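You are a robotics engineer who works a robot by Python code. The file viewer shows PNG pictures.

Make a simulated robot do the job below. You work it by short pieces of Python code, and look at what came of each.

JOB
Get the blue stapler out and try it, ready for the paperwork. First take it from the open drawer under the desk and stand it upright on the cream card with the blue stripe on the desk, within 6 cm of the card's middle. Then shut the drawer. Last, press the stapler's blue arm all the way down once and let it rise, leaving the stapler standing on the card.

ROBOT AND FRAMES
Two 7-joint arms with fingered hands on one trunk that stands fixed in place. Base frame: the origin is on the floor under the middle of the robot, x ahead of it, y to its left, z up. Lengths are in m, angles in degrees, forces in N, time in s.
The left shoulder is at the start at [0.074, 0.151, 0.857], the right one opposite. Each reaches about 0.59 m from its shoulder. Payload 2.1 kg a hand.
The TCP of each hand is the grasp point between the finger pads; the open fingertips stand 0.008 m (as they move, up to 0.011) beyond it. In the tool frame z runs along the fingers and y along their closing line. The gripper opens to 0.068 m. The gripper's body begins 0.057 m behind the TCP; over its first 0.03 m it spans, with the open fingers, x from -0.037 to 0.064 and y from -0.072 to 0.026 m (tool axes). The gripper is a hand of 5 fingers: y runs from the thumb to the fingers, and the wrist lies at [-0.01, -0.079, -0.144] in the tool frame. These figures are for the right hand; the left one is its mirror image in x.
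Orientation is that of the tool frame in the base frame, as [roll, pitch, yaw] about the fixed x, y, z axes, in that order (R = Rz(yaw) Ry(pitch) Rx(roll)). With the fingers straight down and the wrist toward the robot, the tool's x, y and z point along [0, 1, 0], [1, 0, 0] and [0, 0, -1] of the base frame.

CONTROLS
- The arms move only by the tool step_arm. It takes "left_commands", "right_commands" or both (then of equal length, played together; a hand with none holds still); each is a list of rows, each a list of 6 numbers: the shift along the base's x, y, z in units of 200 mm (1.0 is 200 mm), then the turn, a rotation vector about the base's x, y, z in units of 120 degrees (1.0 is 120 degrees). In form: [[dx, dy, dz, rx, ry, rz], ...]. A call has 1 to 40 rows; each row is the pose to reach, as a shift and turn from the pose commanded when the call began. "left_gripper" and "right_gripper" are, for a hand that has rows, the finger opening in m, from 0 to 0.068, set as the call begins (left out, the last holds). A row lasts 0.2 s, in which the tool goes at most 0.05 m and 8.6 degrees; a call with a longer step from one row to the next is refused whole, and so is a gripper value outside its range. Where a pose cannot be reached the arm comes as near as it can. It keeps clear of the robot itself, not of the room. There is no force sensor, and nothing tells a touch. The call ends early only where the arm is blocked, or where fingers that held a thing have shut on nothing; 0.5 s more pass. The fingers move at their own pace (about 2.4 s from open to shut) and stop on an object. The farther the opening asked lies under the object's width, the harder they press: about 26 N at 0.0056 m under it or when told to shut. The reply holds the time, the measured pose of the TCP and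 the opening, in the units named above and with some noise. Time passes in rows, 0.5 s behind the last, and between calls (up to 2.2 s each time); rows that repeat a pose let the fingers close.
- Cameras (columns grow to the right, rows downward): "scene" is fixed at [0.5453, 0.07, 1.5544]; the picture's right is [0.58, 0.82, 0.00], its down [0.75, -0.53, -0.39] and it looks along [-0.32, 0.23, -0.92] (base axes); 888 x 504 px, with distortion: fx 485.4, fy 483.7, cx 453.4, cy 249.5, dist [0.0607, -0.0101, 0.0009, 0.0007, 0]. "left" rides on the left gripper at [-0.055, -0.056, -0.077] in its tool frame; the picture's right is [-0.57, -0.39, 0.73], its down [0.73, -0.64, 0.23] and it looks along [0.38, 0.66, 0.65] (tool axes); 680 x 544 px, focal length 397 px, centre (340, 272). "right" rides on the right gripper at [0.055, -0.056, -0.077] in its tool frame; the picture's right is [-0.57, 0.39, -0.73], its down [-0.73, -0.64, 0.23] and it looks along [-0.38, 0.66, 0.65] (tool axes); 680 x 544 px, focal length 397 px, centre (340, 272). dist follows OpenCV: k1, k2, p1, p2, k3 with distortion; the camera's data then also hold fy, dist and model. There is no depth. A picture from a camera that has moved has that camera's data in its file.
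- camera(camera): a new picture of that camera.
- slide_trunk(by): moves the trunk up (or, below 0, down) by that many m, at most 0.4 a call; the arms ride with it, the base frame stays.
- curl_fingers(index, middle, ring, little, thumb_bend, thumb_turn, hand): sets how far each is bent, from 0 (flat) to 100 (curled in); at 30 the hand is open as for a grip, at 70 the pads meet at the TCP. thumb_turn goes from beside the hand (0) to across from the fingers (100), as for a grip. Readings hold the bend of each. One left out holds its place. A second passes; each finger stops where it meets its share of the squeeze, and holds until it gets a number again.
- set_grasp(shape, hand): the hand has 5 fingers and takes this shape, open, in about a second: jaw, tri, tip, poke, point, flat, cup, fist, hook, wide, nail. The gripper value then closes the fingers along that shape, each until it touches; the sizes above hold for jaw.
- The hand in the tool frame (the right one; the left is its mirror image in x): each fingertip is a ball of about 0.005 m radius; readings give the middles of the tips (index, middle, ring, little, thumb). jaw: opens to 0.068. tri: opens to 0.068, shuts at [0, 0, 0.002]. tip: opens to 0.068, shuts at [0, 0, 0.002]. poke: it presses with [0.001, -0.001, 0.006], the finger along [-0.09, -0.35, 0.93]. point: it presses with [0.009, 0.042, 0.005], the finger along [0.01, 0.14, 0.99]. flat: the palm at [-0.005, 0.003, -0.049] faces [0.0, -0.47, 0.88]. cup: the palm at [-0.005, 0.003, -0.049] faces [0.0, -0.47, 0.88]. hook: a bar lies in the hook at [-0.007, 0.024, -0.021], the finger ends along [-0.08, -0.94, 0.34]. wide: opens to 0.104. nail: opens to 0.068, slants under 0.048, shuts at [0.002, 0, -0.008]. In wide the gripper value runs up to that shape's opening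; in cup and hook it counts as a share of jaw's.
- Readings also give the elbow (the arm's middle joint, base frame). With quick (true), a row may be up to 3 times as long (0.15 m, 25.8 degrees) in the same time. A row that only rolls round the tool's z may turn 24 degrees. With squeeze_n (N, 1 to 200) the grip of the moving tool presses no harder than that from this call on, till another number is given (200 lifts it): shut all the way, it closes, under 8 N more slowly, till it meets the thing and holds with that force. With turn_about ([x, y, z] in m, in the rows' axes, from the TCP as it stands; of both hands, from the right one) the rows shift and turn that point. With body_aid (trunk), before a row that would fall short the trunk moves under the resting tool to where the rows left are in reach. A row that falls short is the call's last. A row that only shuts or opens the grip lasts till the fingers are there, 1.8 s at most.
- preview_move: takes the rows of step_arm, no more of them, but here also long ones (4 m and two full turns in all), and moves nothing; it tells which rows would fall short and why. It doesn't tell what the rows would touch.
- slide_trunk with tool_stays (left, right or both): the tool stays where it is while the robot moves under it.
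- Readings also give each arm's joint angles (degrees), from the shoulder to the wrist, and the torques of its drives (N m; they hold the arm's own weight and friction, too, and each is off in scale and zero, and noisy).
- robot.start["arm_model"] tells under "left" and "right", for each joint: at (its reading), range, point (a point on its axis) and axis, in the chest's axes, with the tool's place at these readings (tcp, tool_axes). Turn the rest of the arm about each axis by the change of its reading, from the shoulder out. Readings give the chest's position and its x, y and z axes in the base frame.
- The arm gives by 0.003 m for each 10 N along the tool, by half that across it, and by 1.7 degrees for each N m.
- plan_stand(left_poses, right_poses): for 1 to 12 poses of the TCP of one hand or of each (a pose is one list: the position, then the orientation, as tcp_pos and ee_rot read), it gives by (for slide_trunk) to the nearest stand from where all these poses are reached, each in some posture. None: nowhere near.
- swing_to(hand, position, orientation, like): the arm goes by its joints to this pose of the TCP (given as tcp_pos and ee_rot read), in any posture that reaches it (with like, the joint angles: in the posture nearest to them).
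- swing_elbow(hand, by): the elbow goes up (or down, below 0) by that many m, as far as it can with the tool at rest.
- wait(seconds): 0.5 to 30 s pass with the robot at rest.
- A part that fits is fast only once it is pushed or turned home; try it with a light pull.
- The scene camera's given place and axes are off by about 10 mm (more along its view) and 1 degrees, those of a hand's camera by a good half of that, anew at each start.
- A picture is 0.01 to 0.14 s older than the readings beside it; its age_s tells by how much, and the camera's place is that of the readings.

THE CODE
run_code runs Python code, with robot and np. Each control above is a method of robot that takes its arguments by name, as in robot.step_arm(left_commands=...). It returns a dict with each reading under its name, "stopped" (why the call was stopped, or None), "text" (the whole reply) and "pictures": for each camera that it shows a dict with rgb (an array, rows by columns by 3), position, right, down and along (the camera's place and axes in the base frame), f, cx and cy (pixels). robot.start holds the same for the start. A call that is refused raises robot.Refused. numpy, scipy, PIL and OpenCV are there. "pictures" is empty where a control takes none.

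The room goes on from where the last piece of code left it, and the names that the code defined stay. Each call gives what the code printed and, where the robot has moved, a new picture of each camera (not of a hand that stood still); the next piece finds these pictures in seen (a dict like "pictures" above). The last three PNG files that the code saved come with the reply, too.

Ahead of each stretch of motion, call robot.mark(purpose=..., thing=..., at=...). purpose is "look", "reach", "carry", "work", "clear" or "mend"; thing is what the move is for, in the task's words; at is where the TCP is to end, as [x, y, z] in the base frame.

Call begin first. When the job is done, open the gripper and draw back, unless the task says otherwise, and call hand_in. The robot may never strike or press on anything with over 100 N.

Request:
begin()

```text
The code runs in /workdir/runs/start0.
t: 0.0
left_tcp_pos: [0.2315, 0.3425, 0.8864]
left_ee_rot: [-179.8, 0.0, 90.0]
left_opening: 0.0676
left_shape: jaw
left_bend: [30.0, 30.0, 30.0, 30.0, 30.0, 97.0]
left_fingertips: [[-0.0039, 0.0381, 0.0018], [0.0071, 0.0387, 0.003], [0.0175, 0.0391, 0.0003], [0.0281, 0.0367, -0.0129], [0.0003, -0.0386, 0.0005]]
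left_joint angles: [-27.1, 79.7, 105.6, 112.6, 98.9, -115.7, 13.9]
left_joint torques: [0.64, 3.93, 1.45, 0.03, 0.0, 0.21, 0.02]
left_elbow: [0.0589, 0.3709, 0.8486]
right_tcp_pos: [0.2992, 0.031, 1.0178]
right_ee_rot: [-179.9, 0.2, 90.0]
right_opening: 0.0676
right_shape: jaw
right_bend: [30.0, 30.0, 30.0, 30.0, 30.0, 97.0]
right_fingertips: [[0.0038, 0.0377, 0.0018], [-0.007, 0.0397, 0.003], [-0.0185, 0.0387, 0.0004], [-0.0284, 0.037, -0.012], [0.0002, -0.0398, 0.0014]]
right_joint angles: [156.9, 4.0, -69.3, 68.8, -82.3, 115.4, -110.6]
right_joint torques: [3.59, 1.52, 1.29, -1.0, -0.16, -0.08, -0.01]
right_elbow: [0.1998, -0.1429, 1.0371]
trunk travel left (down, up): [-0.101, 0.803]
chest position: [0.0576, 0.0014, 0.861]
chest axes: [[0.9687, -0.0005, -0.2481], [0.0, 1.0, -0.0022], [0.2481, 0.0021, 0.9687]]
at 0 s; pictures: scene, right, left
```

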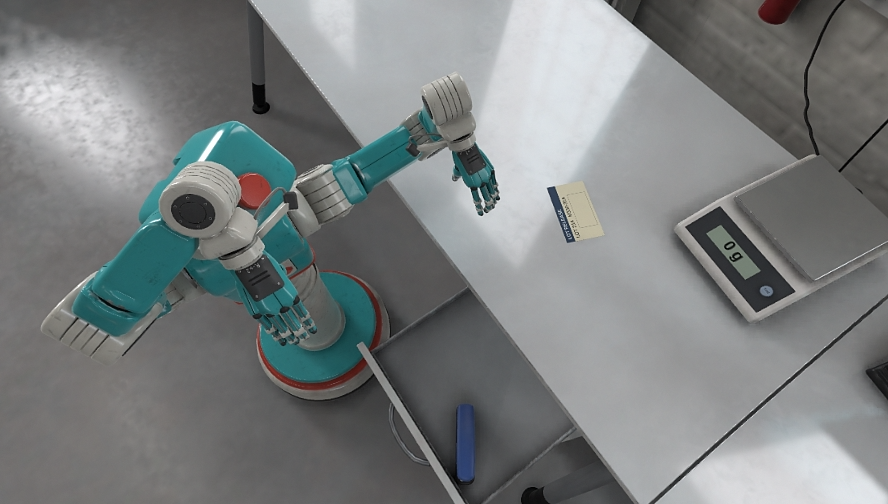

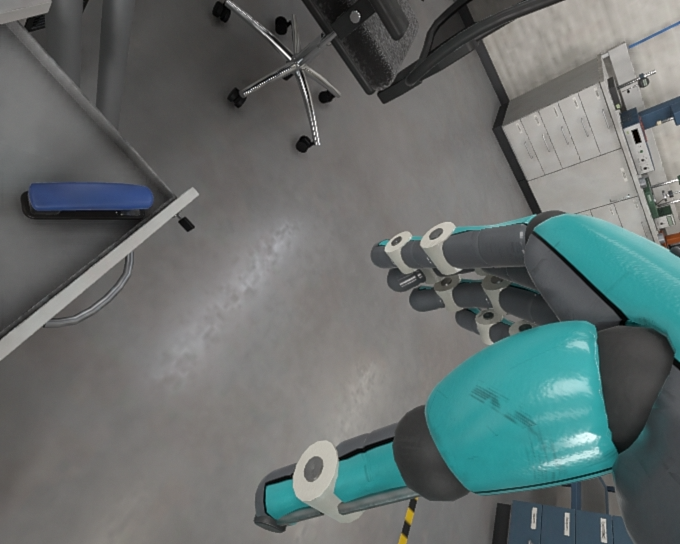

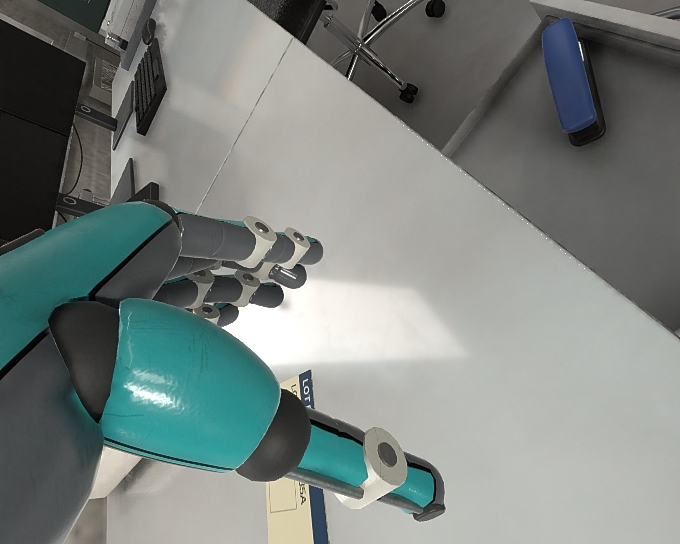

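```python
import cv2, json
from PIL import Image
S=robot.start
print(S.keys())
for k,p in S['pictures'].items():
    print(k,{a:(b if a!='rgb' else b.shape) for a,b in p.items()})
print(json.dumps(S['arm_model'],default=lambda x:np.array(x).tolist()))
def crop(p,x0,y0,x1,y1,s,name,gain=1):
    im=p['rgb'][y0:y1,x0:x1]
    im=cv2.resize(im,None,fx=s,fy=s,interpolation=cv2.INTER_CUBIC)
    if gain!=1: im=(255*(im/255.)**(1/gain)).astype(np.uint8)
    Image.fromarray(im).save(name)
P0=S['pictures']
crop(P0['scene'],340,270,620,504,4,'a.png',1.4)
crop(P0['right'],0,100,240,380,4,'b.png',1.4)
crop(P0['left'],430,0,680,200,4,'c.png',1.4)
```

```text
dict_keys(['stopped', 'text', 't', 'left_tcp_pos', 'left_ee_rot', 'left_opening', 'left_shape', 'left_bend', 'left_fingertips', 'left_joint angles', 'left_joint torques', 'left_elbow', 'right_tcp_pos', 'right_ee_rot', 'right_opening', 'right_shape', 'right_bend', 'right_fingertips', 'right_joint angles', 'right_joint torques', 'right_elbow', 'trunk travel left (down, up)', 'chest position', 'chest axes', 'pictures', 'arm_model'])
scene {'position': array([0.5453, 0.07  , 1.5544]), 'right': array([0.5783, 0.8158, 0.    ]), 'down': array([ 0.7497, -0.5314, -0.3944]), 'along': array([-0.3218,  0.2281, -0.9189]), 'f': 485.4, 'cx': 453.4, 'cy': 249.5, 'fy': 483.7, 'dist': array([ 0.0607, -0.0101,  0.0009,  0.0007,  0.    ]), 'model': 'radial', 'age_s': 0.029, 'rgb': (504, 888, 3)}
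right {'position': array([0.2419, 0.0859, 1.0939]), 'right': array([ 0.3884, -0.5649,  0.728 ]), 'down': array([-0.6412, -0.7331, -0.2269]), 'along': array([ 0.6618, -0.3786, -0.647 ]), 'f': 397.0, 'cx': 340.0, 'cy': 272.0, 'age_s': 0.038, 'rgb': (544, 680, 3)}
left {'position': array([0.1756, 0.2873, 0.9621]), 'right': array([-0.3869, -0.5663, -0.7278]), 'down': array([-0.6411,  0.7324, -0.2291]), 'along': array([ 0.6628,  0.3779, -0.6464]), 'f': 397.0, 'cx': 340.0, 'cy': 272.0, 'age_s': 0.016, 'rgb': (544, 680, 3)}
{"left": {"at": [-27.12, 79.73, 105.64, 112.6, 98.9, -115.71, 13.92], "range": [[-66.0, 170.0], [-23.0, 147.0], [-147.0, 147.0], [2.0, 144.0], [-164.0, 164.0], [-115.0, 115.0], [-172.0, 172.0]], "point": [[0.0165, 0.0898, -0.0002], [0.0165, 0.149, 0.0], [0.0112, 0.2135, -0.0103], [0.0036, 0.3682, -0.0098], [0.0167, 0.3786, 0.0575], [0.0448, 0.3483, 0.1882], [0.0878, 0.3485, 0.154]], "axis": [[0.0005, -1.0, -0.0021], [0.8918, 0.0015, -0.4524], [0.0812, -0.9843, 0.1569], [0.9788, 0.049, -0.1989], [-0.2048, 0.2215, -0.9534], [-0.1487, -0.9698, -0.1934], [-0.7828, -0.004, 0.6222]], "slides": [false, false, false, false, false, false, false], "tcp": [0.1575, 0.3391, 0.0688], "tool_axes": [[-0.001, 1.0, 0.0052], [0.9681, -0.0003, 0.2507], [0.2507, 0.0053, -0.968]]}, "right": {"at": [156.91, 3.96, -69.32, 68.76, -82.31, 115.45, -110.56], "range": [[-66.0, 170.0], [-23.0, 147.0], [-147.0, 147.0], [2.0, 144.0], [-164.0, 164.0], [-115.0, 115.0], [-172.0, 172.0]], "point": [[0.0166, -0.0936, -0.0006], [0.0167, -0.1527, -0.0007], [0.0421, -0.1574, 0.0595], [0.0937, -0.1445, 0.2051], [0.0966, -0.1004, 0.2584], [0.0774, 0.0153, 0.3294], [0.1205, 0.0155, 0.2952]], "axis": [[0.0005, -1.0, -0.0021], [0.9214, 0.0013, -0.3886], [0.3877, -0.0708, 0.9191], [-0.8713, -0.3535, 0.3403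], [-0.1399, 0.8438, 0.5182], [-0.5827, 0.353, -0.732], [0.783, 0.0026, -0.622]], "slides": [false, false, false, false, false, false, false], "tcp": [0.1902, 0.0257, 0.2101], "tool_axes": [[-0.0008, 1.0, 0.0031], [0.968, 0.0, 0.251], [0.251, 0.0032, -0.968]]}}
at 0 s; pictures: a.png, b.png, c.png
```

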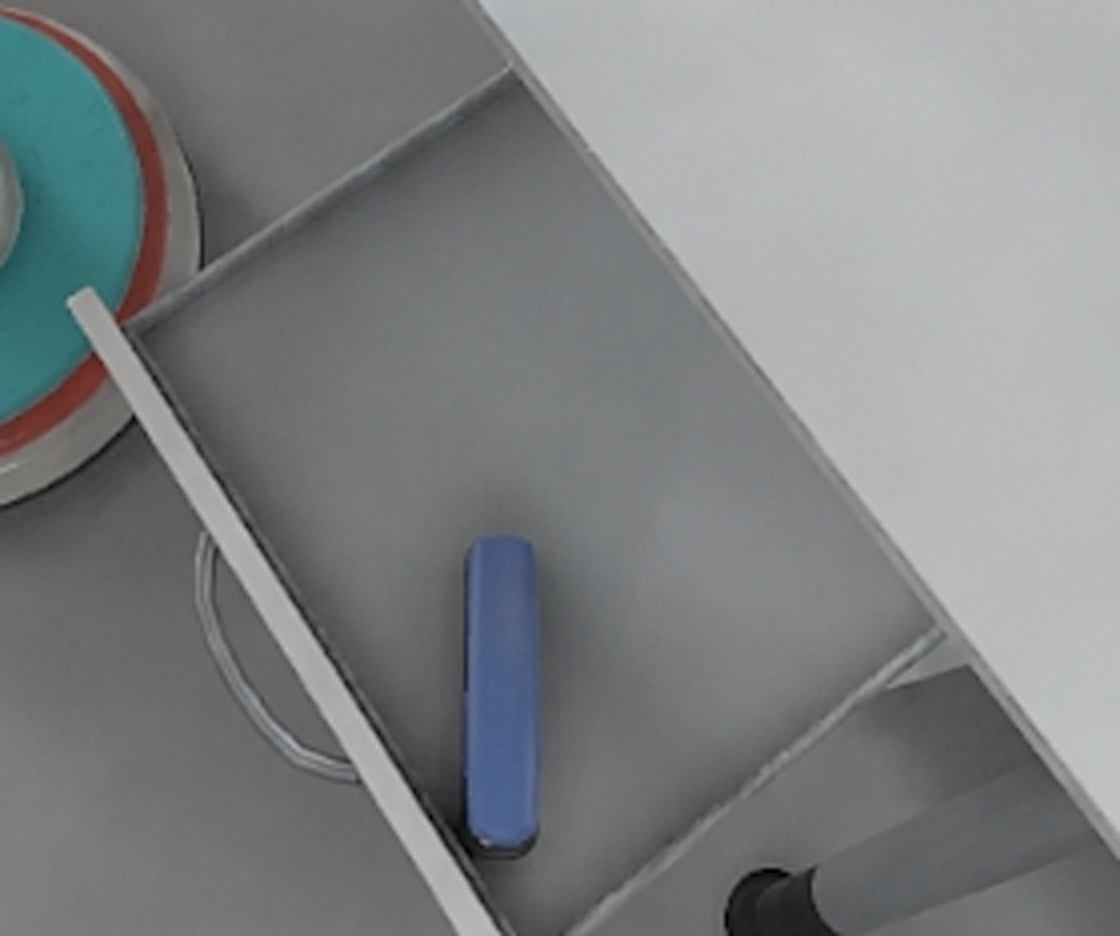

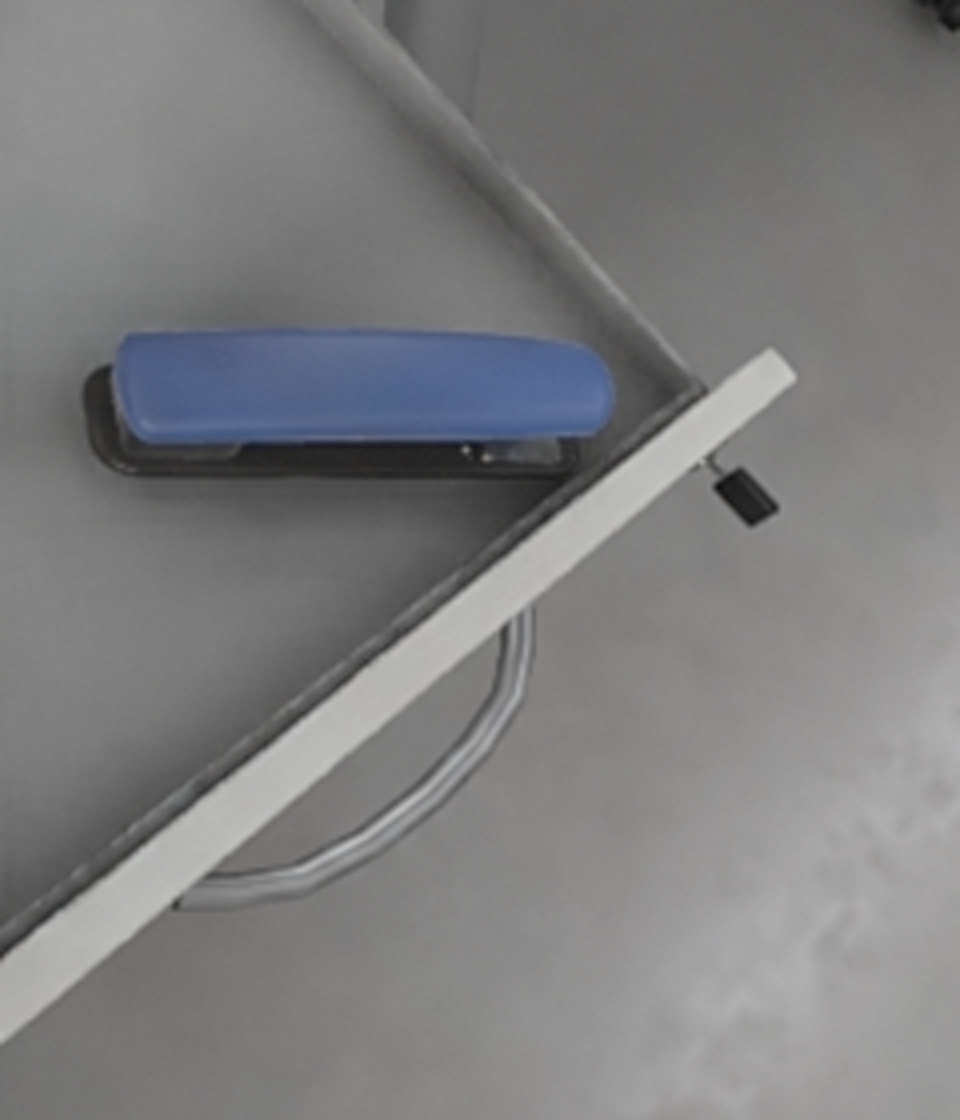

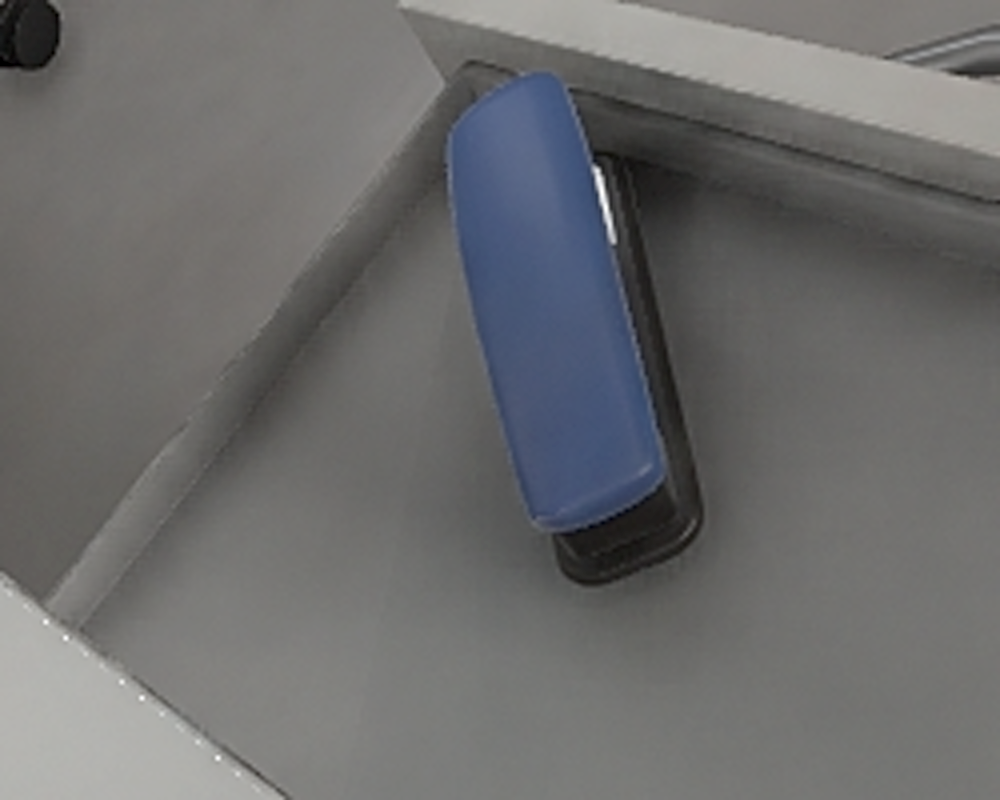

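```python
from scipy.spatial.transform import Rotation as Rot, Slerp
np.set_printoptions(precision=4,suppress=True,linewidth=160)
def KK(p): return np.array([[p['f'],0,p['cx']],[0,p.get('fy',p['f']),p['cy']],[0,0,1.]])
def RR(p): return np.array([p['right'],p['down'],p['along']]).T
def ray(p,uv):
    d=p.get('dist',np.zeros(5))
    n=cv2.undistortPoints(np.array([[uv]],float),KK(p),np.array(d,float))[0,0]
    v=RR(p)@np.array([n[0],n[1],1]); return np.array(p['position']),v/np.linalg.norm(v)
def proj(p,X):
    X=np.atleast_2d(np.array(X,float)); c=(X-p['position'])@RR(p)
    return cv2.projectPoints(c,np.zeros(3),np.zeros(3),KK(p),np.array(p.get('dist',np.zeros(5)),float))[0][:,0]
def onz(p,uv,z):
    o,d=ray(p,uv); return o+d*(z-o[2])/d[2]
def tri(*obs):
    A=np.zeros((3,3));b=np.zeros(3);rs=[]
    for p,uv in obs:
        o,d=ray(p,uv);M=np.eye(3)-np.outer(d,d);A+=M;b+=M@o;rs.append((o,M))
    X=np.linalg.solve(A,b)
    return X,np.array([np.linalg.norm(M@(X-o)) for o,M in rs])
sc,rc,lc=P0['scene'],P0['right'],P0['left']
def A(x,y): return (340+x/4-.375,270+y/4-.375)
def B(x,y): return (x/4-.375,100+y/4-.375)
def C(x,y): return (430+x/4-.375,y/4-.375)
print('rear top',tri((sc,A(503,540)),(rc,B(125,378)),(lc,C(595,500))))
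print('front top',tri((sc,A(503,838)),(rc,B(608,378)),(lc,C(495,95))))
print('front far corner inner',tri((rc,B(772,346)),(lc,C(400,5))))
print('handle far',tri((sc,A(358,772)),(rc,B(520,605))))
print('handle near',tri((sc,A(210,535)),(rc,B(180,890))))
print('drawer wall corner',tri((rc,B(700,378)),(lc,C(462,63))))
crop(sc,520,160,640,260,8,'a.png')
crop(lc,230,344,400,544,5,'b.png')
print('card',tri((sc,(567.5,243)),(lc,(311,370))))
for z in (.68,.70,.72,.74,.76):
    print(z,[onz(sc,u,z) for u in [(250,2),(468,283),(640,503)]],[onz(lc,u,z) for u in [(249,0),(440,151),(679,338)]])
```

```text
rear top (array([0.479 , 0.1724, 0.5115]), array([0.0238, 0.0157, 0.009 ]))
front top (array([0.5908, 0.0917, 0.5326]), array([0.0233, 0.0154, 0.0097]))
front far corner inner (array([0.6783, 0.0762, 0.5087]), array([0.0055, 0.0055]))
handle far (array([0.5222, 0.0456, 0.5109]), array([0.0173, 0.0173]))
handle near (array([0.3855, 0.0441, 0.4954]), array([0.0167, 0.0167]))
drawer wall corner (array([0.6468, 0.0834, 0.4992]), array([0.0056, 0.0056]))
card (array([0.3605, 0.4718, 0.7363]), array([0.0195, 0.0195]))
0.68 [array([-0.5876,  0.2635,  0.68  ]), array([0.3119, 0.2695, 0.68  ]), array([0.7626, 0.2747, 0.68  ])] [array([1.2168, 0.2925, 0.68  ]), array([0.458 , 0.2918, 0.68  ]), array([0.2244, 0.2908, 0.68  ])]
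0.7 [array([-0.5617,  0.2591,  0.7   ]), array([0.3173, 0.2649, 0.7   ]), array([0.7576, 0.27  , 0.7   ])] [array([1.143 , 0.2921, 0.7   ]), array([0.438 , 0.2914, 0.7   ]), array([0.2209, 0.2905, 0.7   ])]
0.72 [array([-0.5358,  0.2547,  0.72  ]), array([0.3226, 0.2603, 0.72  ]), array([0.7526, 0.2653, 0.72  ])] [array([1.0692, 0.2917, 0.72  ]), array([0.418 , 0.2911, 0.72  ]), array([0.2175, 0.2903, 0.72  ])]
0.74 [array([-0.5099,  0.2502,  0.74  ]), array([0.328 , 0.2558, 0.74  ]), array([0.7477, 0.2607, 0.74  ])] [array([0.9954, 0.2914, 0.74  ]), array([0.3979, 0.2908, 0.74  ]), array([0.214, 0.29 , 0.74 ])]
0.76 [array([-0.484 ,  0.2458,  0.76  ]), array([0.3333, 0.2512, 0.76  ]), array([0.7427, 0.256 , 0.76  ])] [array([0.9215, 0.291 , 0.76  ]), array([0.3779, 0.2905, 0.76  ]), array([0.2105, 0.2898, 0.76  ])]
at 0 s; pictures: a.png, b.png
```

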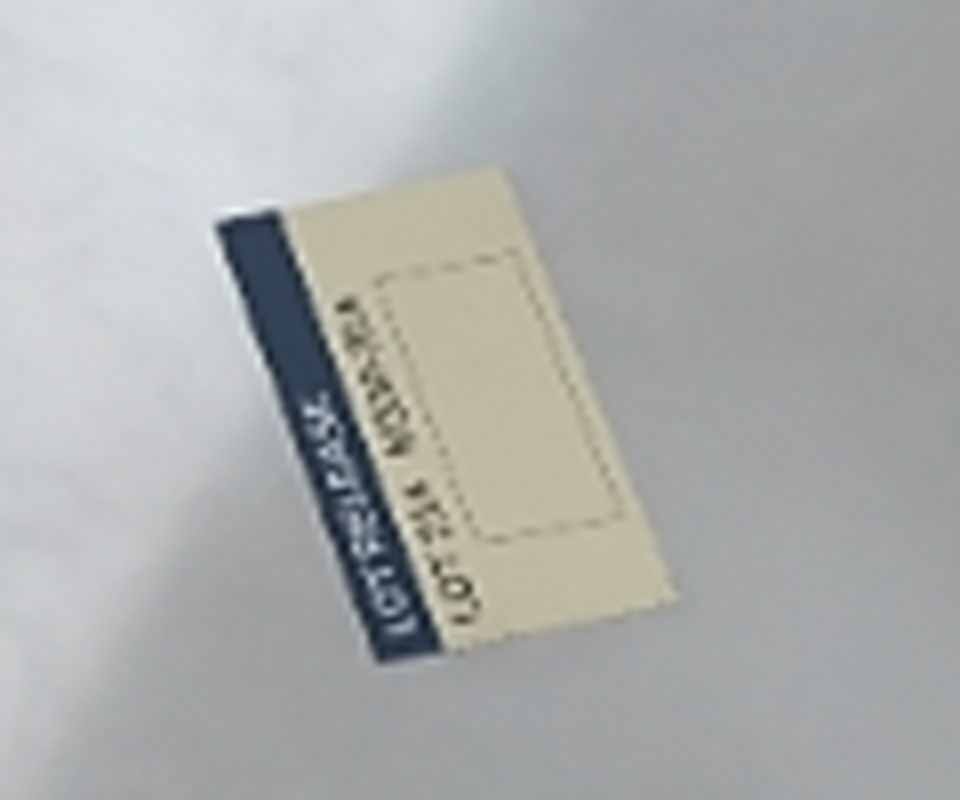

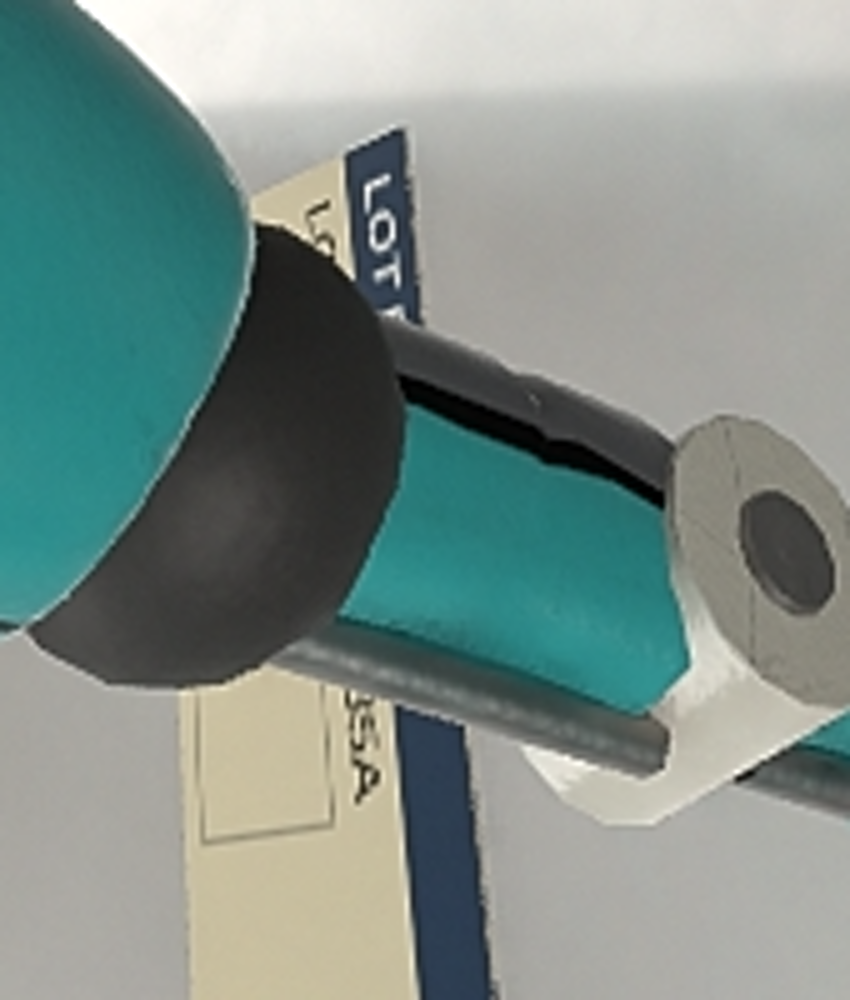

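```python
def Rof(r,h): return Rot.from_euler('xyz',r[h+'_ee_rot'],degrees=True).as_matrix()
def tips(r,h): return np.array(r[h+'_tcp_pos'])+np.array(r[h+'_fingertips'])@Rof(r,h).T
def cropo(p,x0,y0,x1,y1,s,name,pts=None,gain=1,lines=None):
    im=cv2.resize(p['rgb'][y0:y1,x0:x1],None,fx=s,fy=s,interpolation=cv2.INTER_CUBIC)
    if gain!=1: im=(255*(im/255.)**(1/gain)).astype(np.uint8)
    im=np.ascontiguousarray(im)
    f=lambda u:(int(round((u[0]-x0+.5)*s-.5)),int(round((u[1]-y0+.5)*s-.5)))
    if pts is not None:
        for i,u in enumerate(proj(p,pts)):
            cv2.circle(im,f(u),4,(255,0,0),1); cv2.putText(im,str(i),(f(u)[0]+5,f(u)[1]-3),0,.45,(255,255,0),1)
    if lines is not None:
        for L in lines:
            U=proj(p,L)
            for a,b in zip(U[:-1],U[1:]): cv2.line(im,f(a),f(b),(255,0,0),1)
    if name: Image.fromarray(im).save(name)
    return im
a=cropo(sc,430,150,520,230,8,None,tips(S,'left'),1.3)
b=cropo(sc,240,280,330,360,8,None,tips(S,'right'),1.3)
Image.fromarray(np.hstack([a,b])).save('a.png')
cropo(rc,230,200,560,544,3,'b.png',tips(S,'right'),1.3)
cropo(lc,150,200,480,544,3,'c.png',tips(S,'left'),1.3)
print(proj(sc,tips(S,'left')),proj(sc,tips(S,'right')),proj(sc,[[0,0,0],[0,0,.1]]))
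```

```text
[[491.2852 195.6174]
 [497.0145 192.7463]
 [502.5551 188.7565]
 [507.8212 179.9769]
 [464.9599 160.21  ]] [[321.9395 315.2521]
 [314.585  322.3373]
 [304.3806 326.8801]
 [292.3244 328.0161]
 [286.7628 265.0985]] [[339.0421 323.4238]
 [332.008  315.1567]]
at 0 s; pictures: a.png, b.png, c.png
```

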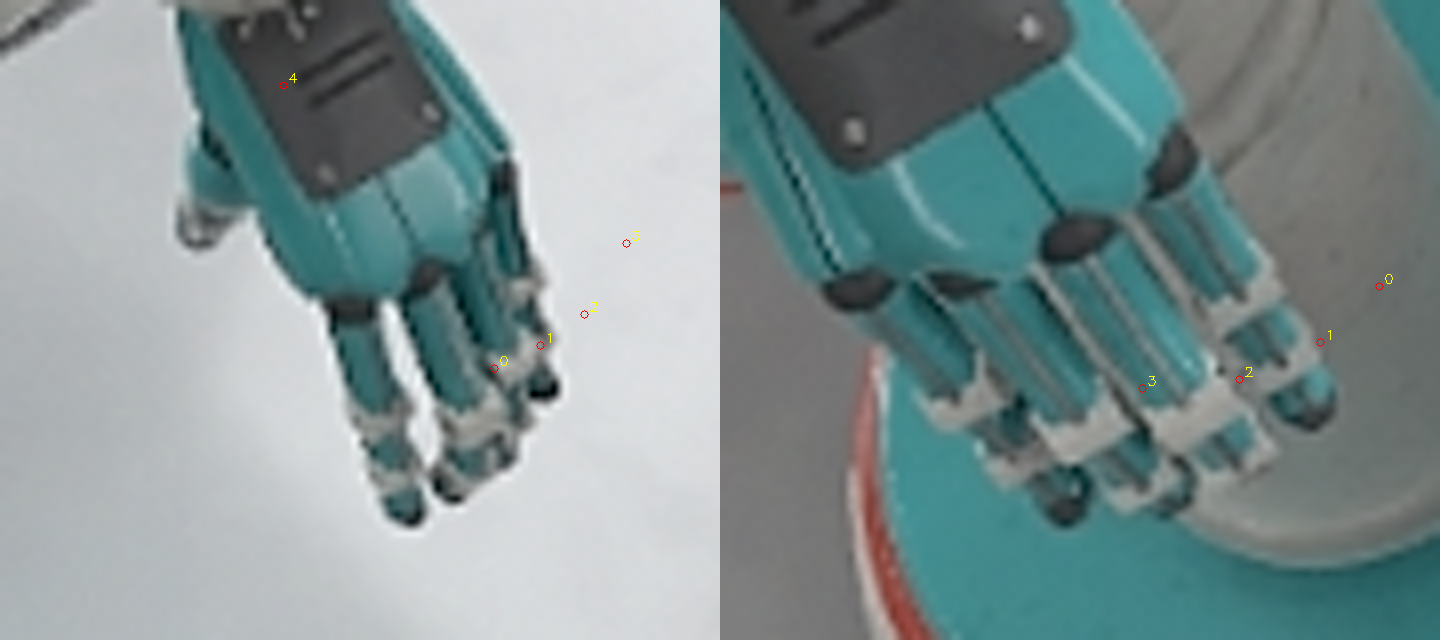

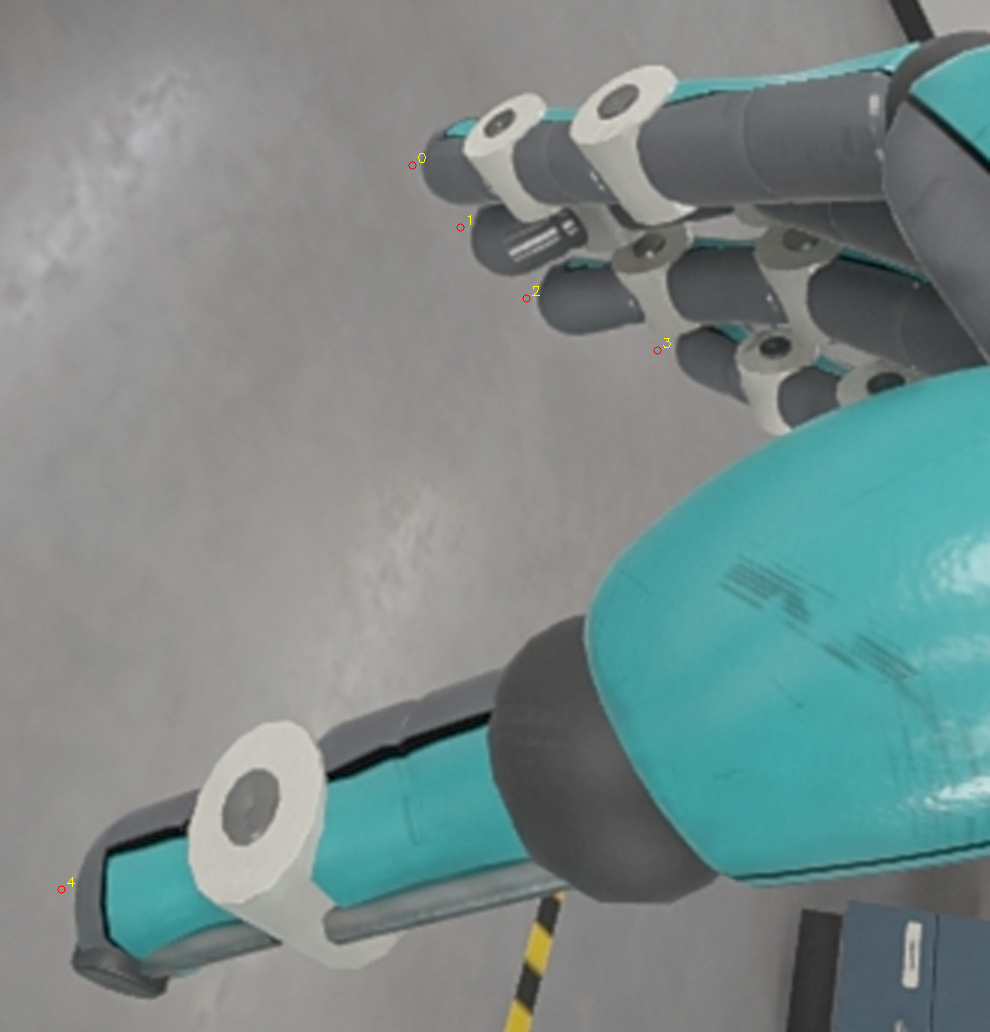

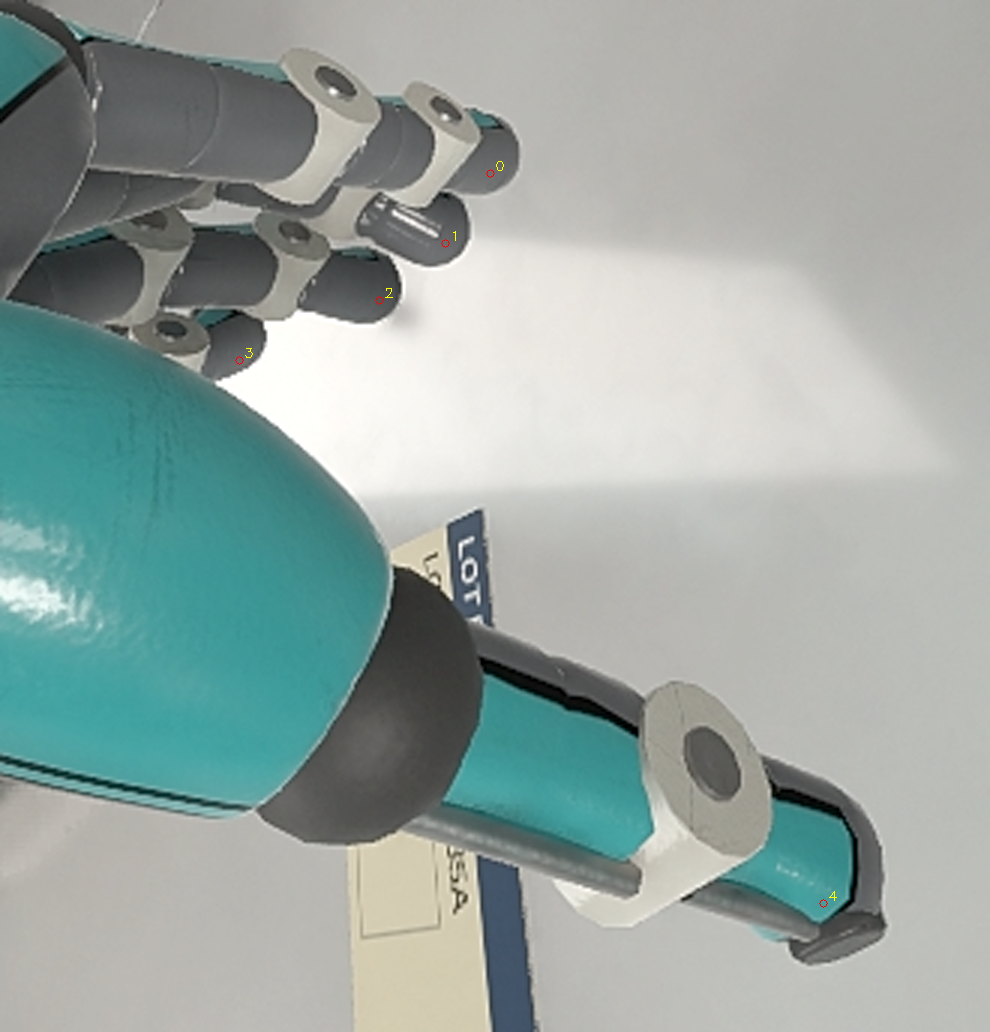

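```python
from scipy.optimize import least_squares
def U(x0,y0,s): return lambda x,y:(x0+(x+.5)/s-.5,y0+(y+.5)/s-.5)
CAM={'scene':np.zeros(6),'right':np.zeros(6),'left':np.zeros(6)}
def fix(p,name,e=None):
    e=CAM[name] if e is None else e
    R=Rot.from_matrix(RR(p)).as_matrix(); q=dict(p)
    q['position']=p['position']+R@e[:3]
    R2=R@Rot.from_rotvec(e[3:]).as_matrix()
    q['right'],q['down'],q['along']=R2.T
    return q
known=[] # (name,pic,uv,X,sig)
u=U(430,150,8); T=tips(S,'left')
for i,xy in [(0,(405,505)),(1,(450,485)),(2,(498,452)),(3,(542,385)),(4,(197,232))]: known.append(('scene',sc,u(*xy),T[i],1.2))
u=U(240,280,8); T=tips(S,'right')
for i,xy in [(0,(588,405)),(2,(450,493)),(3,(345,500))]: known.append(('scene',sc,u(*xy),T[i],1.2))
u=U(230,200,3)
for i,xy in enumerate([(457,167),(507,240),(572,298),(708,362),(135,895)]): known.append(('right',rc,u(*xy),T[i],3 if i<4 else 6))
u=U(150,200,3); T=tips(S,'left')
for i,xy in enumerate([(483,156),(433,230),(366,287),(235,345),(822,860)]): known.append(('left',lc,u(*xy),T[i],3 if i<4 else 6))
ua=U(520,160,8); ub=U(230,344,5)
feat={
'rear':[('scene',sc,A(503,540),1.5),('right',rc,B(125,378),2),('left',lc,C(595,500),2)],
'front':[('scene',sc,A(503,838),2),('right',rc,B(608,378),3),('left',lc,C(495,95),3)],
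'fcorner':[('right',rc,B(772,346),.7),('left',lc,C(400,5),.7)],
'hfar':[('scene',sc,A(358,772),2),('right',rc,B(520,605),2)],
'hnear':[('scene',sc,A(210,535),2),('right',rc,B(180,890),2)],
'wcorner':[('right',rc,B(700,378),1),('left',lc,C(462,63),1)],
'card0':[('scene',sc,ua(378,665),.5),('left',lc,ub(407,125),.7)],
'card0b':[('scene',sc,ua(445,652),.5),('left',lc,ub(343,155),.7)],
'box1':[('scene',sc,ua(374,277),.5),('left',lc,ub(334,826),.7)],
'box2':[('scene',sc,ua(516,251),.5),('left',lc,ub(203,843),.7)],
}
# lines: (key,name,pic,uv) lying on the desk's edge
edge=[('scene',sc,(250,2)),('scene',sc,A(486,0)),('scene',sc,A(1119,828)),('left',lc,(249,0)),('left',lc,C(0,580)),('left',lc,(679,339))]
desk_keys=['card0','card0b','box1','box2']
def BA(verbose=True):
    keys=list(feat)
    X0=[tri(*[(fix(p,n),uv) for n,p,uv,s in feat[k]])[0] for k in keys]
    x0=np.concatenate([CAM['scene'],CAM['right'],CAM['left'],[.70,.29,0]]+X0)
    def res(x):
        E={'scene':x[:6],'right':x[6:12],'left':x[12:18]}; zd,ye,sl=x[18:21]; X=x[21:].reshape(-1,3)
        r=[E['scene']/np.array([.01,.01,.015,.02,.02,.02])]+[E[h]/np.array([.005,.005,.007,.01,.01,.01]) for h in('right','left')]
        for n,p,uv,Xk,s in known: r.append((proj(fix(p,n,E[n]),Xk)[0]-uv)/s)
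        for k,Xk in zip(keys,X):
            for n,p,uv,s in feat[k]: r.append((proj(fix(p,n,E[n]),Xk)[0]-uv)/s)
            if k in desk_keys: r.append([(Xk[2]-zd)/.0005])
        for n,p,uv in edge:
            Q=onz(fix(p,n,E[n]),uv,zd); r.append([(Q[1]-ye-sl*(Q[0]-.4))/.003])
        return np.concatenate(r)
    o=least_squares(res,x0,x_scale=.01)
    x=o.x; sd=np.sqrt(np.diag(np.linalg.inv(o.jac.T@o.jac)))
    CAM['scene'],CAM['right'],CAM['left']=x[:6],x[6:12],x[12:18]
    PT=dict(zip(keys,x[21:].reshape(-1,3)))
    if verbose:
        print('cost',o.cost,len(o.fun)-len(x)); print(CAM); print('desk',x[18:21],sd[18:21])
        for k,s in zip(keys,sd[21:].reshape(-1,3)): print(k,PT[k],s,[np.round(np.linalg.norm(proj(fix(p,n),PT[k])[0]-uv),1).item() for n,p,uv,_ in feat[k]])
    return PT,x[18:21]
PT,desk=BA()
s1=fix(sc,'scene')
cc=np.array([onz(s1,ua(*q),desk[0]) for q in [(214,222),(500,166),(680,598),(378,665)]]);print(cc,cc.mean(0))
print(onz(s1,(260,108),0),onz(s1,(532,497),0))
```

```text
cost 9.024093330718856 57
{'scene': array([-0.0005, -0.0022, -0.0141,  0.0297,  0.022 , -0.0075]), 'right': array([-0.0047, -0.0019,  0.0004, -0.0104, -0.0055, -0.0066]), 'left': array([ 0.001 ,  0.002 , -0.0006,  0.0026, -0.0012, -0.0064])}
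desk [0.7403 0.2917 0.0037] [0.0025 0.0019 0.0059]
rear [0.4675 0.1846 0.5272] [0.0036 0.0028 0.0063] [0.3, 0.4, 0.2]
front [0.5781 0.1053 0.5445] [0.0048 0.0033 0.0071] [1.1, 1.0, 1.1]
fcorner [0.6608 0.0794 0.5214] [0.0074 0.0033 0.0082] [0.1, 0.0]
hfar [0.5129 0.0635 0.5072] [0.0051 0.0035 0.0117] [0.0, 0.0]
hnear [0.375  0.0624 0.5024] [0.004  0.0035 0.0145] [0.5, 0.3]
wcorner [0.6304 0.0863 0.512 ] [0.0071 0.0034 0.0084] [0.3, 0.2]
card0 [0.3565 0.4912 0.7402] [0.0014 0.002  0.0025] [0.2, 0.3]
card0b [0.3629 0.5074 0.7403] [0.0014 0.0021 0.0025] [0.2, 0.2]
box1 [0.2749 0.5617 0.7404] [0.0015 0.0024 0.0025] [0.2, 0.2]
box2 [0.2888 0.5958 0.7402] [0.0016 0.0027 0.0025] [0.1, 0.0]
[[0.2393 0.5394 0.7403]
 [0.2677 0.6094 0.7403]
 [0.3843 0.5626 0.7403]
 [0.3567 0.4916 0.7403]] [0.312  0.5507 0.7403]
[-0.9823  0.247   0.    ] [0.7381 0.2513 0.    ]
at 0 s; pictures: none, as the robot has not moved
```

```python
AM=S['arm_model']
def FK(h,q,r):
    m=AM[h]; Rr=np.eye(3); t=np.zeros(3); pts=[]
    for i in range(7):
        p=np.array(m['point'][i]); a=np.array(m['axis'][i]); a=a/np.linalg.norm(a)
        pts.append(Rr@p+t)
        Ri=Rot.from_rotvec(a*np.radians(q[i]-m['at'][i])).as_matrix()
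        t=t+Rr@(p-Ri@p); Rr=Rr@Ri
    Cm=np.array(r['chest axes']).T; c=np.array(r['chest position'])
    return c+Cm@(Rr@np.array(m['tcp'])+t), Cm@Rr@np.array(m['tool_axes']).T, c+np.array(pts)@Cm.T
for h in('left','right'): print(FK(h,S[h+'_joint angles'],S))
def eul(R): return Rot.from_matrix(R).as_euler('xyz',degrees=True).tolist()
def Rdown(az): return Rot.from_euler('xyz',[180,0,90+az],degrees=True).as_matrix()
def Rax(a,d): a=np.array(a,float); return Rot.from_rotvec(a/np.linalg.norm(a)*np.radians(d)).as_matrix()
g=[0.518,0.148,0.52]+eul(Rdown(54.4)); pl=[0.312,0.551,0.785]+eul(Rdown(68))
for poses in ([g],[pl],[g,pl],[[0.518,0.148,0.52]+eul(Rdown(-125.6))]):
    print(robot.plan_stand(left_poses=poses)['text'])
def row(p0,R0,p,R): return np.concatenate([(np.array(p)-p0)/.2,Rot.from_matrix(R@R0.T).as_rotvec(degrees=True)/120]).tolist()
p0=np.array(S['left_tcp_pos']);R0=Rof(S,'left')
r=robot.preview_move(left_commands=[row(p0,R0,[0.42,0.19,0.82],Rdown(25)),row(p0,R0,[0.5,0.15,0.65],Rdown(54)),row(p0,R0,g[:3],Rdown(54))])
print(r)
```

```text
(array([0.2272, 0.3406, 0.8877]), array([[ 0.0004,  1.    ,  0.0025],
       [ 1.    , -0.0003,  0.0028],
       [ 0.0028,  0.0025, -0.9999]]), array([[0.0735, 0.0912, 0.8565],
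       [0.0736, 0.1504, 0.8566],
       [0.0659, 0.2149, 0.8477],
       [0.0586, 0.3696, 0.8497],
       [0.088 , 0.3801, 0.9116],
       [0.1477, 0.3502, 1.0313],
       [0.1809, 0.3503, 0.9875]]))
(array([0.294 , 0.0274, 1.0173]), array([[-0.0014,  1.    ,  0.0032],
       [ 1.    ,  0.0014,  0.0015],
       [ 0.0015,  0.0032, -1.    ]]), array([[ 0.0735, -0.0922,  0.8565],
       [ 0.0736, -0.1513,  0.8565],
       [ 0.1132, -0.1559,  0.9085],
       [ 0.1993, -0.1429,  1.0367],
       [ 0.2153, -0.0987,  1.0876],
       [ 0.2143,  0.0172,  1.1609],
       [ 0.2476,  0.0173,  1.1171]]))
by: -0.1
by: 0.0
by: None
by: None
{'stopped': None, 'text': 'left hand would fall short: row 2, 3 (row 2: joint 1, 2 at its end (1 is at the shoulder); short by 0.058 m and 8.0 degrees; the last pose is in reach with the trunk moved by -0.1 m; with body_aid the robot looks for a place from which the rows are in reach)\nleft fingertips at the last pose, as now bent (base frame): [[0.543, 0.176, 0.519], [0.534, 0.183, 0.518], [0.525, 0.19, 0.521], [0.516, 0.194, 0.534], [0.494, 0.116, 0.52]]', 'left hand would fall short': 'row 2, 3 (row 2: joint 1, 2 at its end (1 is at the shoulder); short by 0.058 m and 8.0 degrees; the last pose is in reach with the trunk moved by -0.1 m; with body_aid the robot looks for a place from which the rows are in reach)', 'left fingertips at the last pose, as now bent (base frame)': [[0.543, 0.176, 0.519], [0.534, 0.183, 0.518], [0.525, 0.19, 0.521], [0.516, 0.194, 0.534], [0.494, 0.116, 0.52]], 'pictures': {}}
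at 0 s; pictures: scene
```

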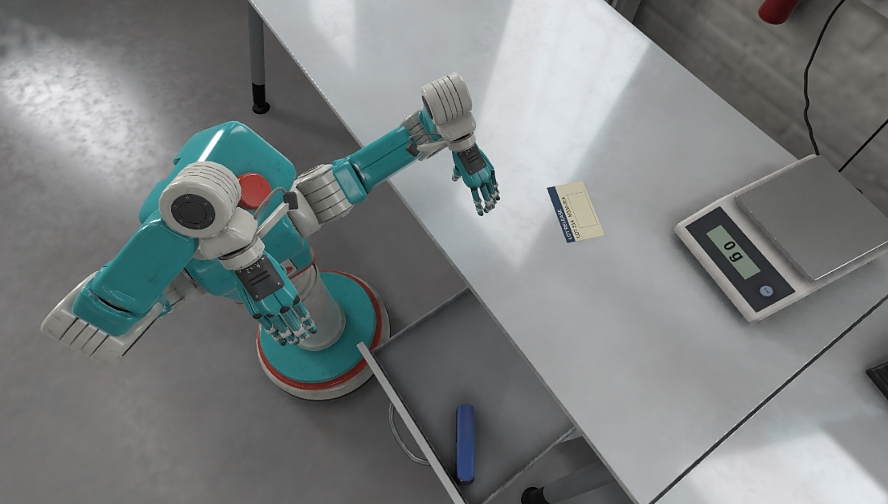

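```python
crop(rc,0,0,160,120,7,'a.png',1.6)
crop(sc,520,400,660,504,7,'b.png',1.6)
for lean in (0,10,17,25,30):
  for tl in (0,10):
    R=Rdown(54.4)@Rax([0,1,0],-lean)@Rax([1,0,0],tl)
    w=np.array([0.518,0.148,0.515])+R@np.array([0.01,-0.079,-0.144])
    print(lean,tl,w,np.linalg.norm(w-[.074,.151,.857]),robot.plan_stand(left_poses=[[0.518,0.148,0.515]+eul(R)])['text'])
for x in (0.5,0.55,0.6,0.65,0.7):
    print(x,[robot.plan_stand(left_poses=[[x,0.15,z]+eul(Rdown(0))])['by'] for z in (0.4,0.45,0.5,0.55,0.6,0.65,0.7)])
```

```text
0 0 [0.4639 0.0896 0.659 ] 0.4415688587547304 by: -0.1
0 10 [0.4791 0.1109 0.6705] 0.4477885991116001 by: -0.1
10 0 [0.4437 0.1041 0.6551] 0.423834144392518 by: -0.1
10 10 [0.4573 0.1265 0.6664] 0.42875877354917197 by: -0.1
17 0 [0.43   0.1138 0.6498] 0.4135915210916282 by: -0.1
17 10 [0.4425 0.1371 0.6608] 0.41771790113867757 by: -0.1
25 0 [0.4152 0.1245 0.6413] 0.40451015485547825 by: -0.1
25 10 [0.4265 0.1486 0.6517] 0.4078767961229654 by: -0.1
30 0 [0.4064 0.1307 0.6347] 0.40041622380286007 by: -0.1
30 10 [0.417  0.1554 0.6447] 0.4034086238711599 by: -0.1
0.5 [-0.1, -0.1, -0.1, -0.1, -0.1, -0.1, -0.1]
0.55 [None, None, -0.1, -0.1, -0.1, -0.1, -0.1]
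0.6 [None, None, None, None, None, None, None]
0.65 [None, None, None, None, None, None, None]
0.7 [None, None, None, None, None, None, None]
at 0 s; pictures: scene, a.png, b.png
```

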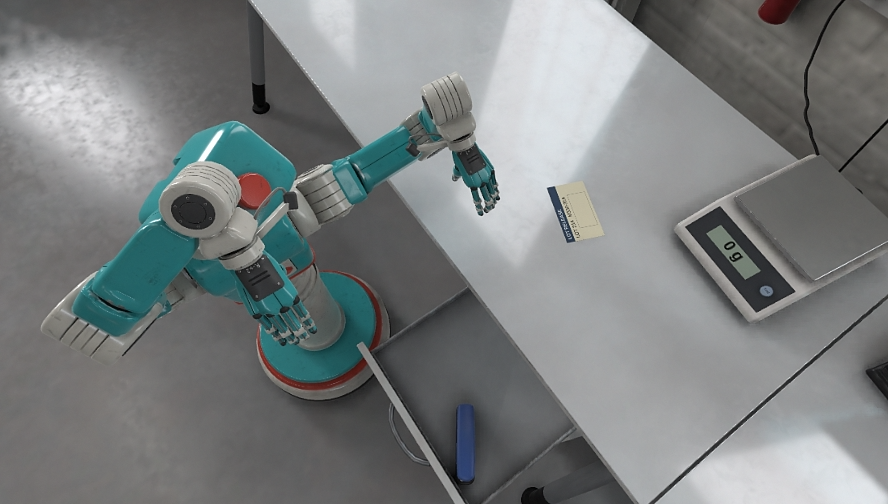

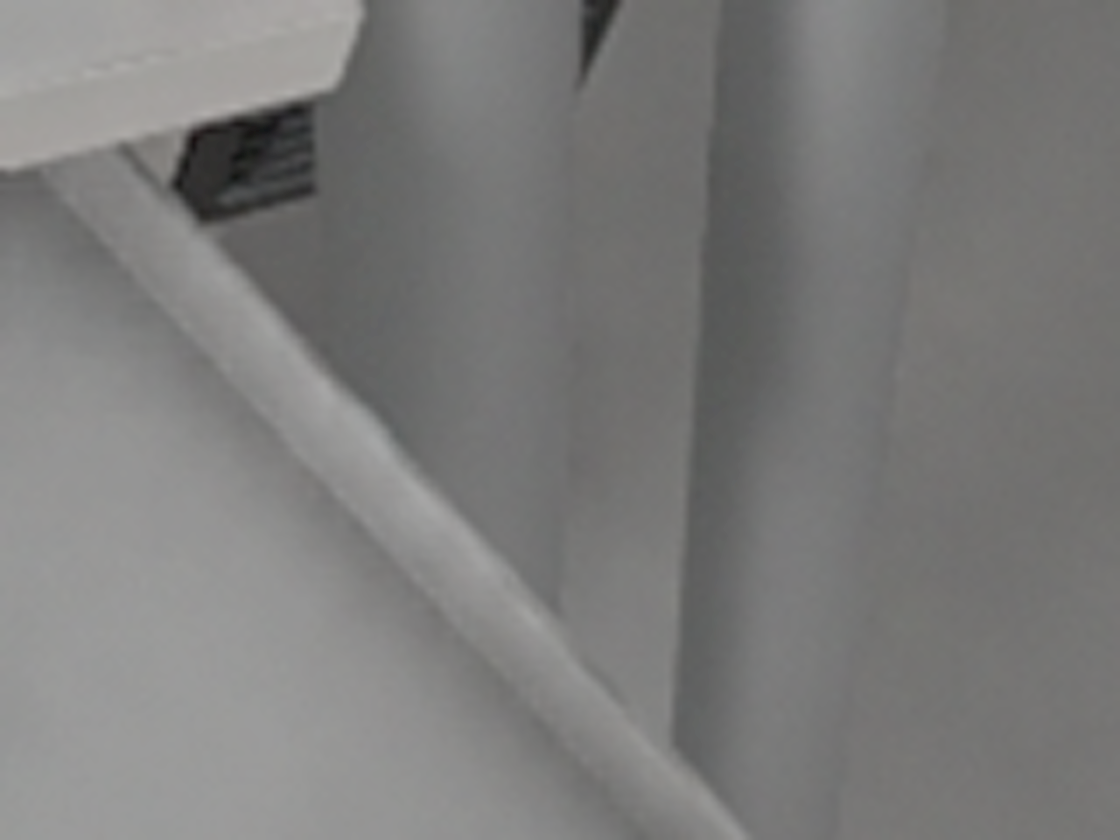

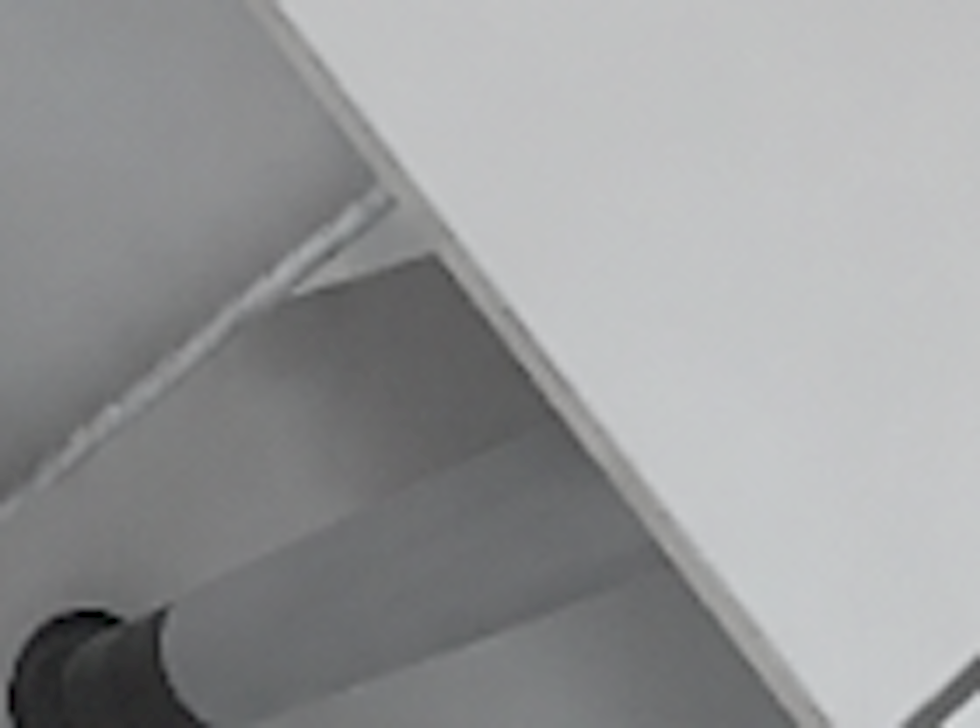

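```python
def onax(p,uv,ax,v):
    o,d=ray(p,uv); return o+d*(v-o[ax])/d[ax]
r1=fix(rc,'right'); l1=fix(lc,'left')
u=U(520,400,7); print([onax(s1,u(*q),0,0.661) for q in [(290,295),(438,252)]], onz(s1,u(398,201),0.512))
u=U(0,0,7); print([onax(r1,u(*q),0,0.661) for q in [(187,130),(170,190)]], onz(r1,u(122,147),0.512))
print('front',[onz(s1,A(*q),0.521) for q in [(68,298),(92,286),(462,935),(500,935)]])
print('handle',[onz(s1,A(*q),0.49) for q in [(200,590),(232,685),(300,760),(358,772),(210,535)]])
print('handle r',[onz(r1,B(*q),0.49) for q in [(180,890),(300,880),(430,790),(515,690),(520,605)]])
print('key',[onz(r1,B(*q),0.505) for q in [(705,462),(765,515)]])
import time
t0=time.time();W=[]
for z in (0.35,0.45,0.55,0.65):
    lo,hi=0.4,0.62
    for i in range(6):
        m=(lo+hi)/2
        if robot.plan_stand(left_poses=[[m,0.15,z]+eul(Rdown(0))])['by'] is None: hi=m
        else: lo=m
    W.append((lo-.079,z+.144)); print(W[-1],time.time()-t0)
```

```text
[array([0.661 , 0.3734, 0.189 ]), array([0.661 , 0.3735, 0.4015])] [0.6334 0.3443 0.512 ]
[array([0.661 , 0.3851, 0.4836]), array([0.661 , 0.3846, 0.4649])] [0.6278 0.3711 0.512 ]
front [array([0.23  , 0.0666, 0.521 ]), array([0.2318, 0.0805, 0.521 ]), array([0.599 , 0.0647, 0.521 ]), array([0.6094, 0.0793, 0.521 ])]
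handle [array([0.3933, 0.0445, 0.49  ]), array([0.4416, 0.0335, 0.49  ]), array([0.4908, 0.0427, 0.49  ]), array([0.5123, 0.0634, 0.49  ]), array([0.3731, 0.0633, 0.49  ])]
handle r [array([0.3777, 0.0615, 0.49  ]), array([0.4018, 0.0406, 0.49  ]), array([0.4502, 0.0349, 0.49  ]), array([0.4965, 0.0415, 0.49  ]), array([0.5209, 0.0627, 0.49  ])]
key [array([0.6108, 0.0607, 0.505 ]), array([0.6148, 0.0304, 0.505 ])]
(0.40006250000000004, 0.494) 0.9281980991363525
(0.46193750000000006, 0.594) 1.8663315773010254
(0.4894374999999999, 0.6940000000000001) 2.785130023956299
(0.4928749999999999, 0.794) 3.6186864376068115
at 0 s; pictures: scene
```

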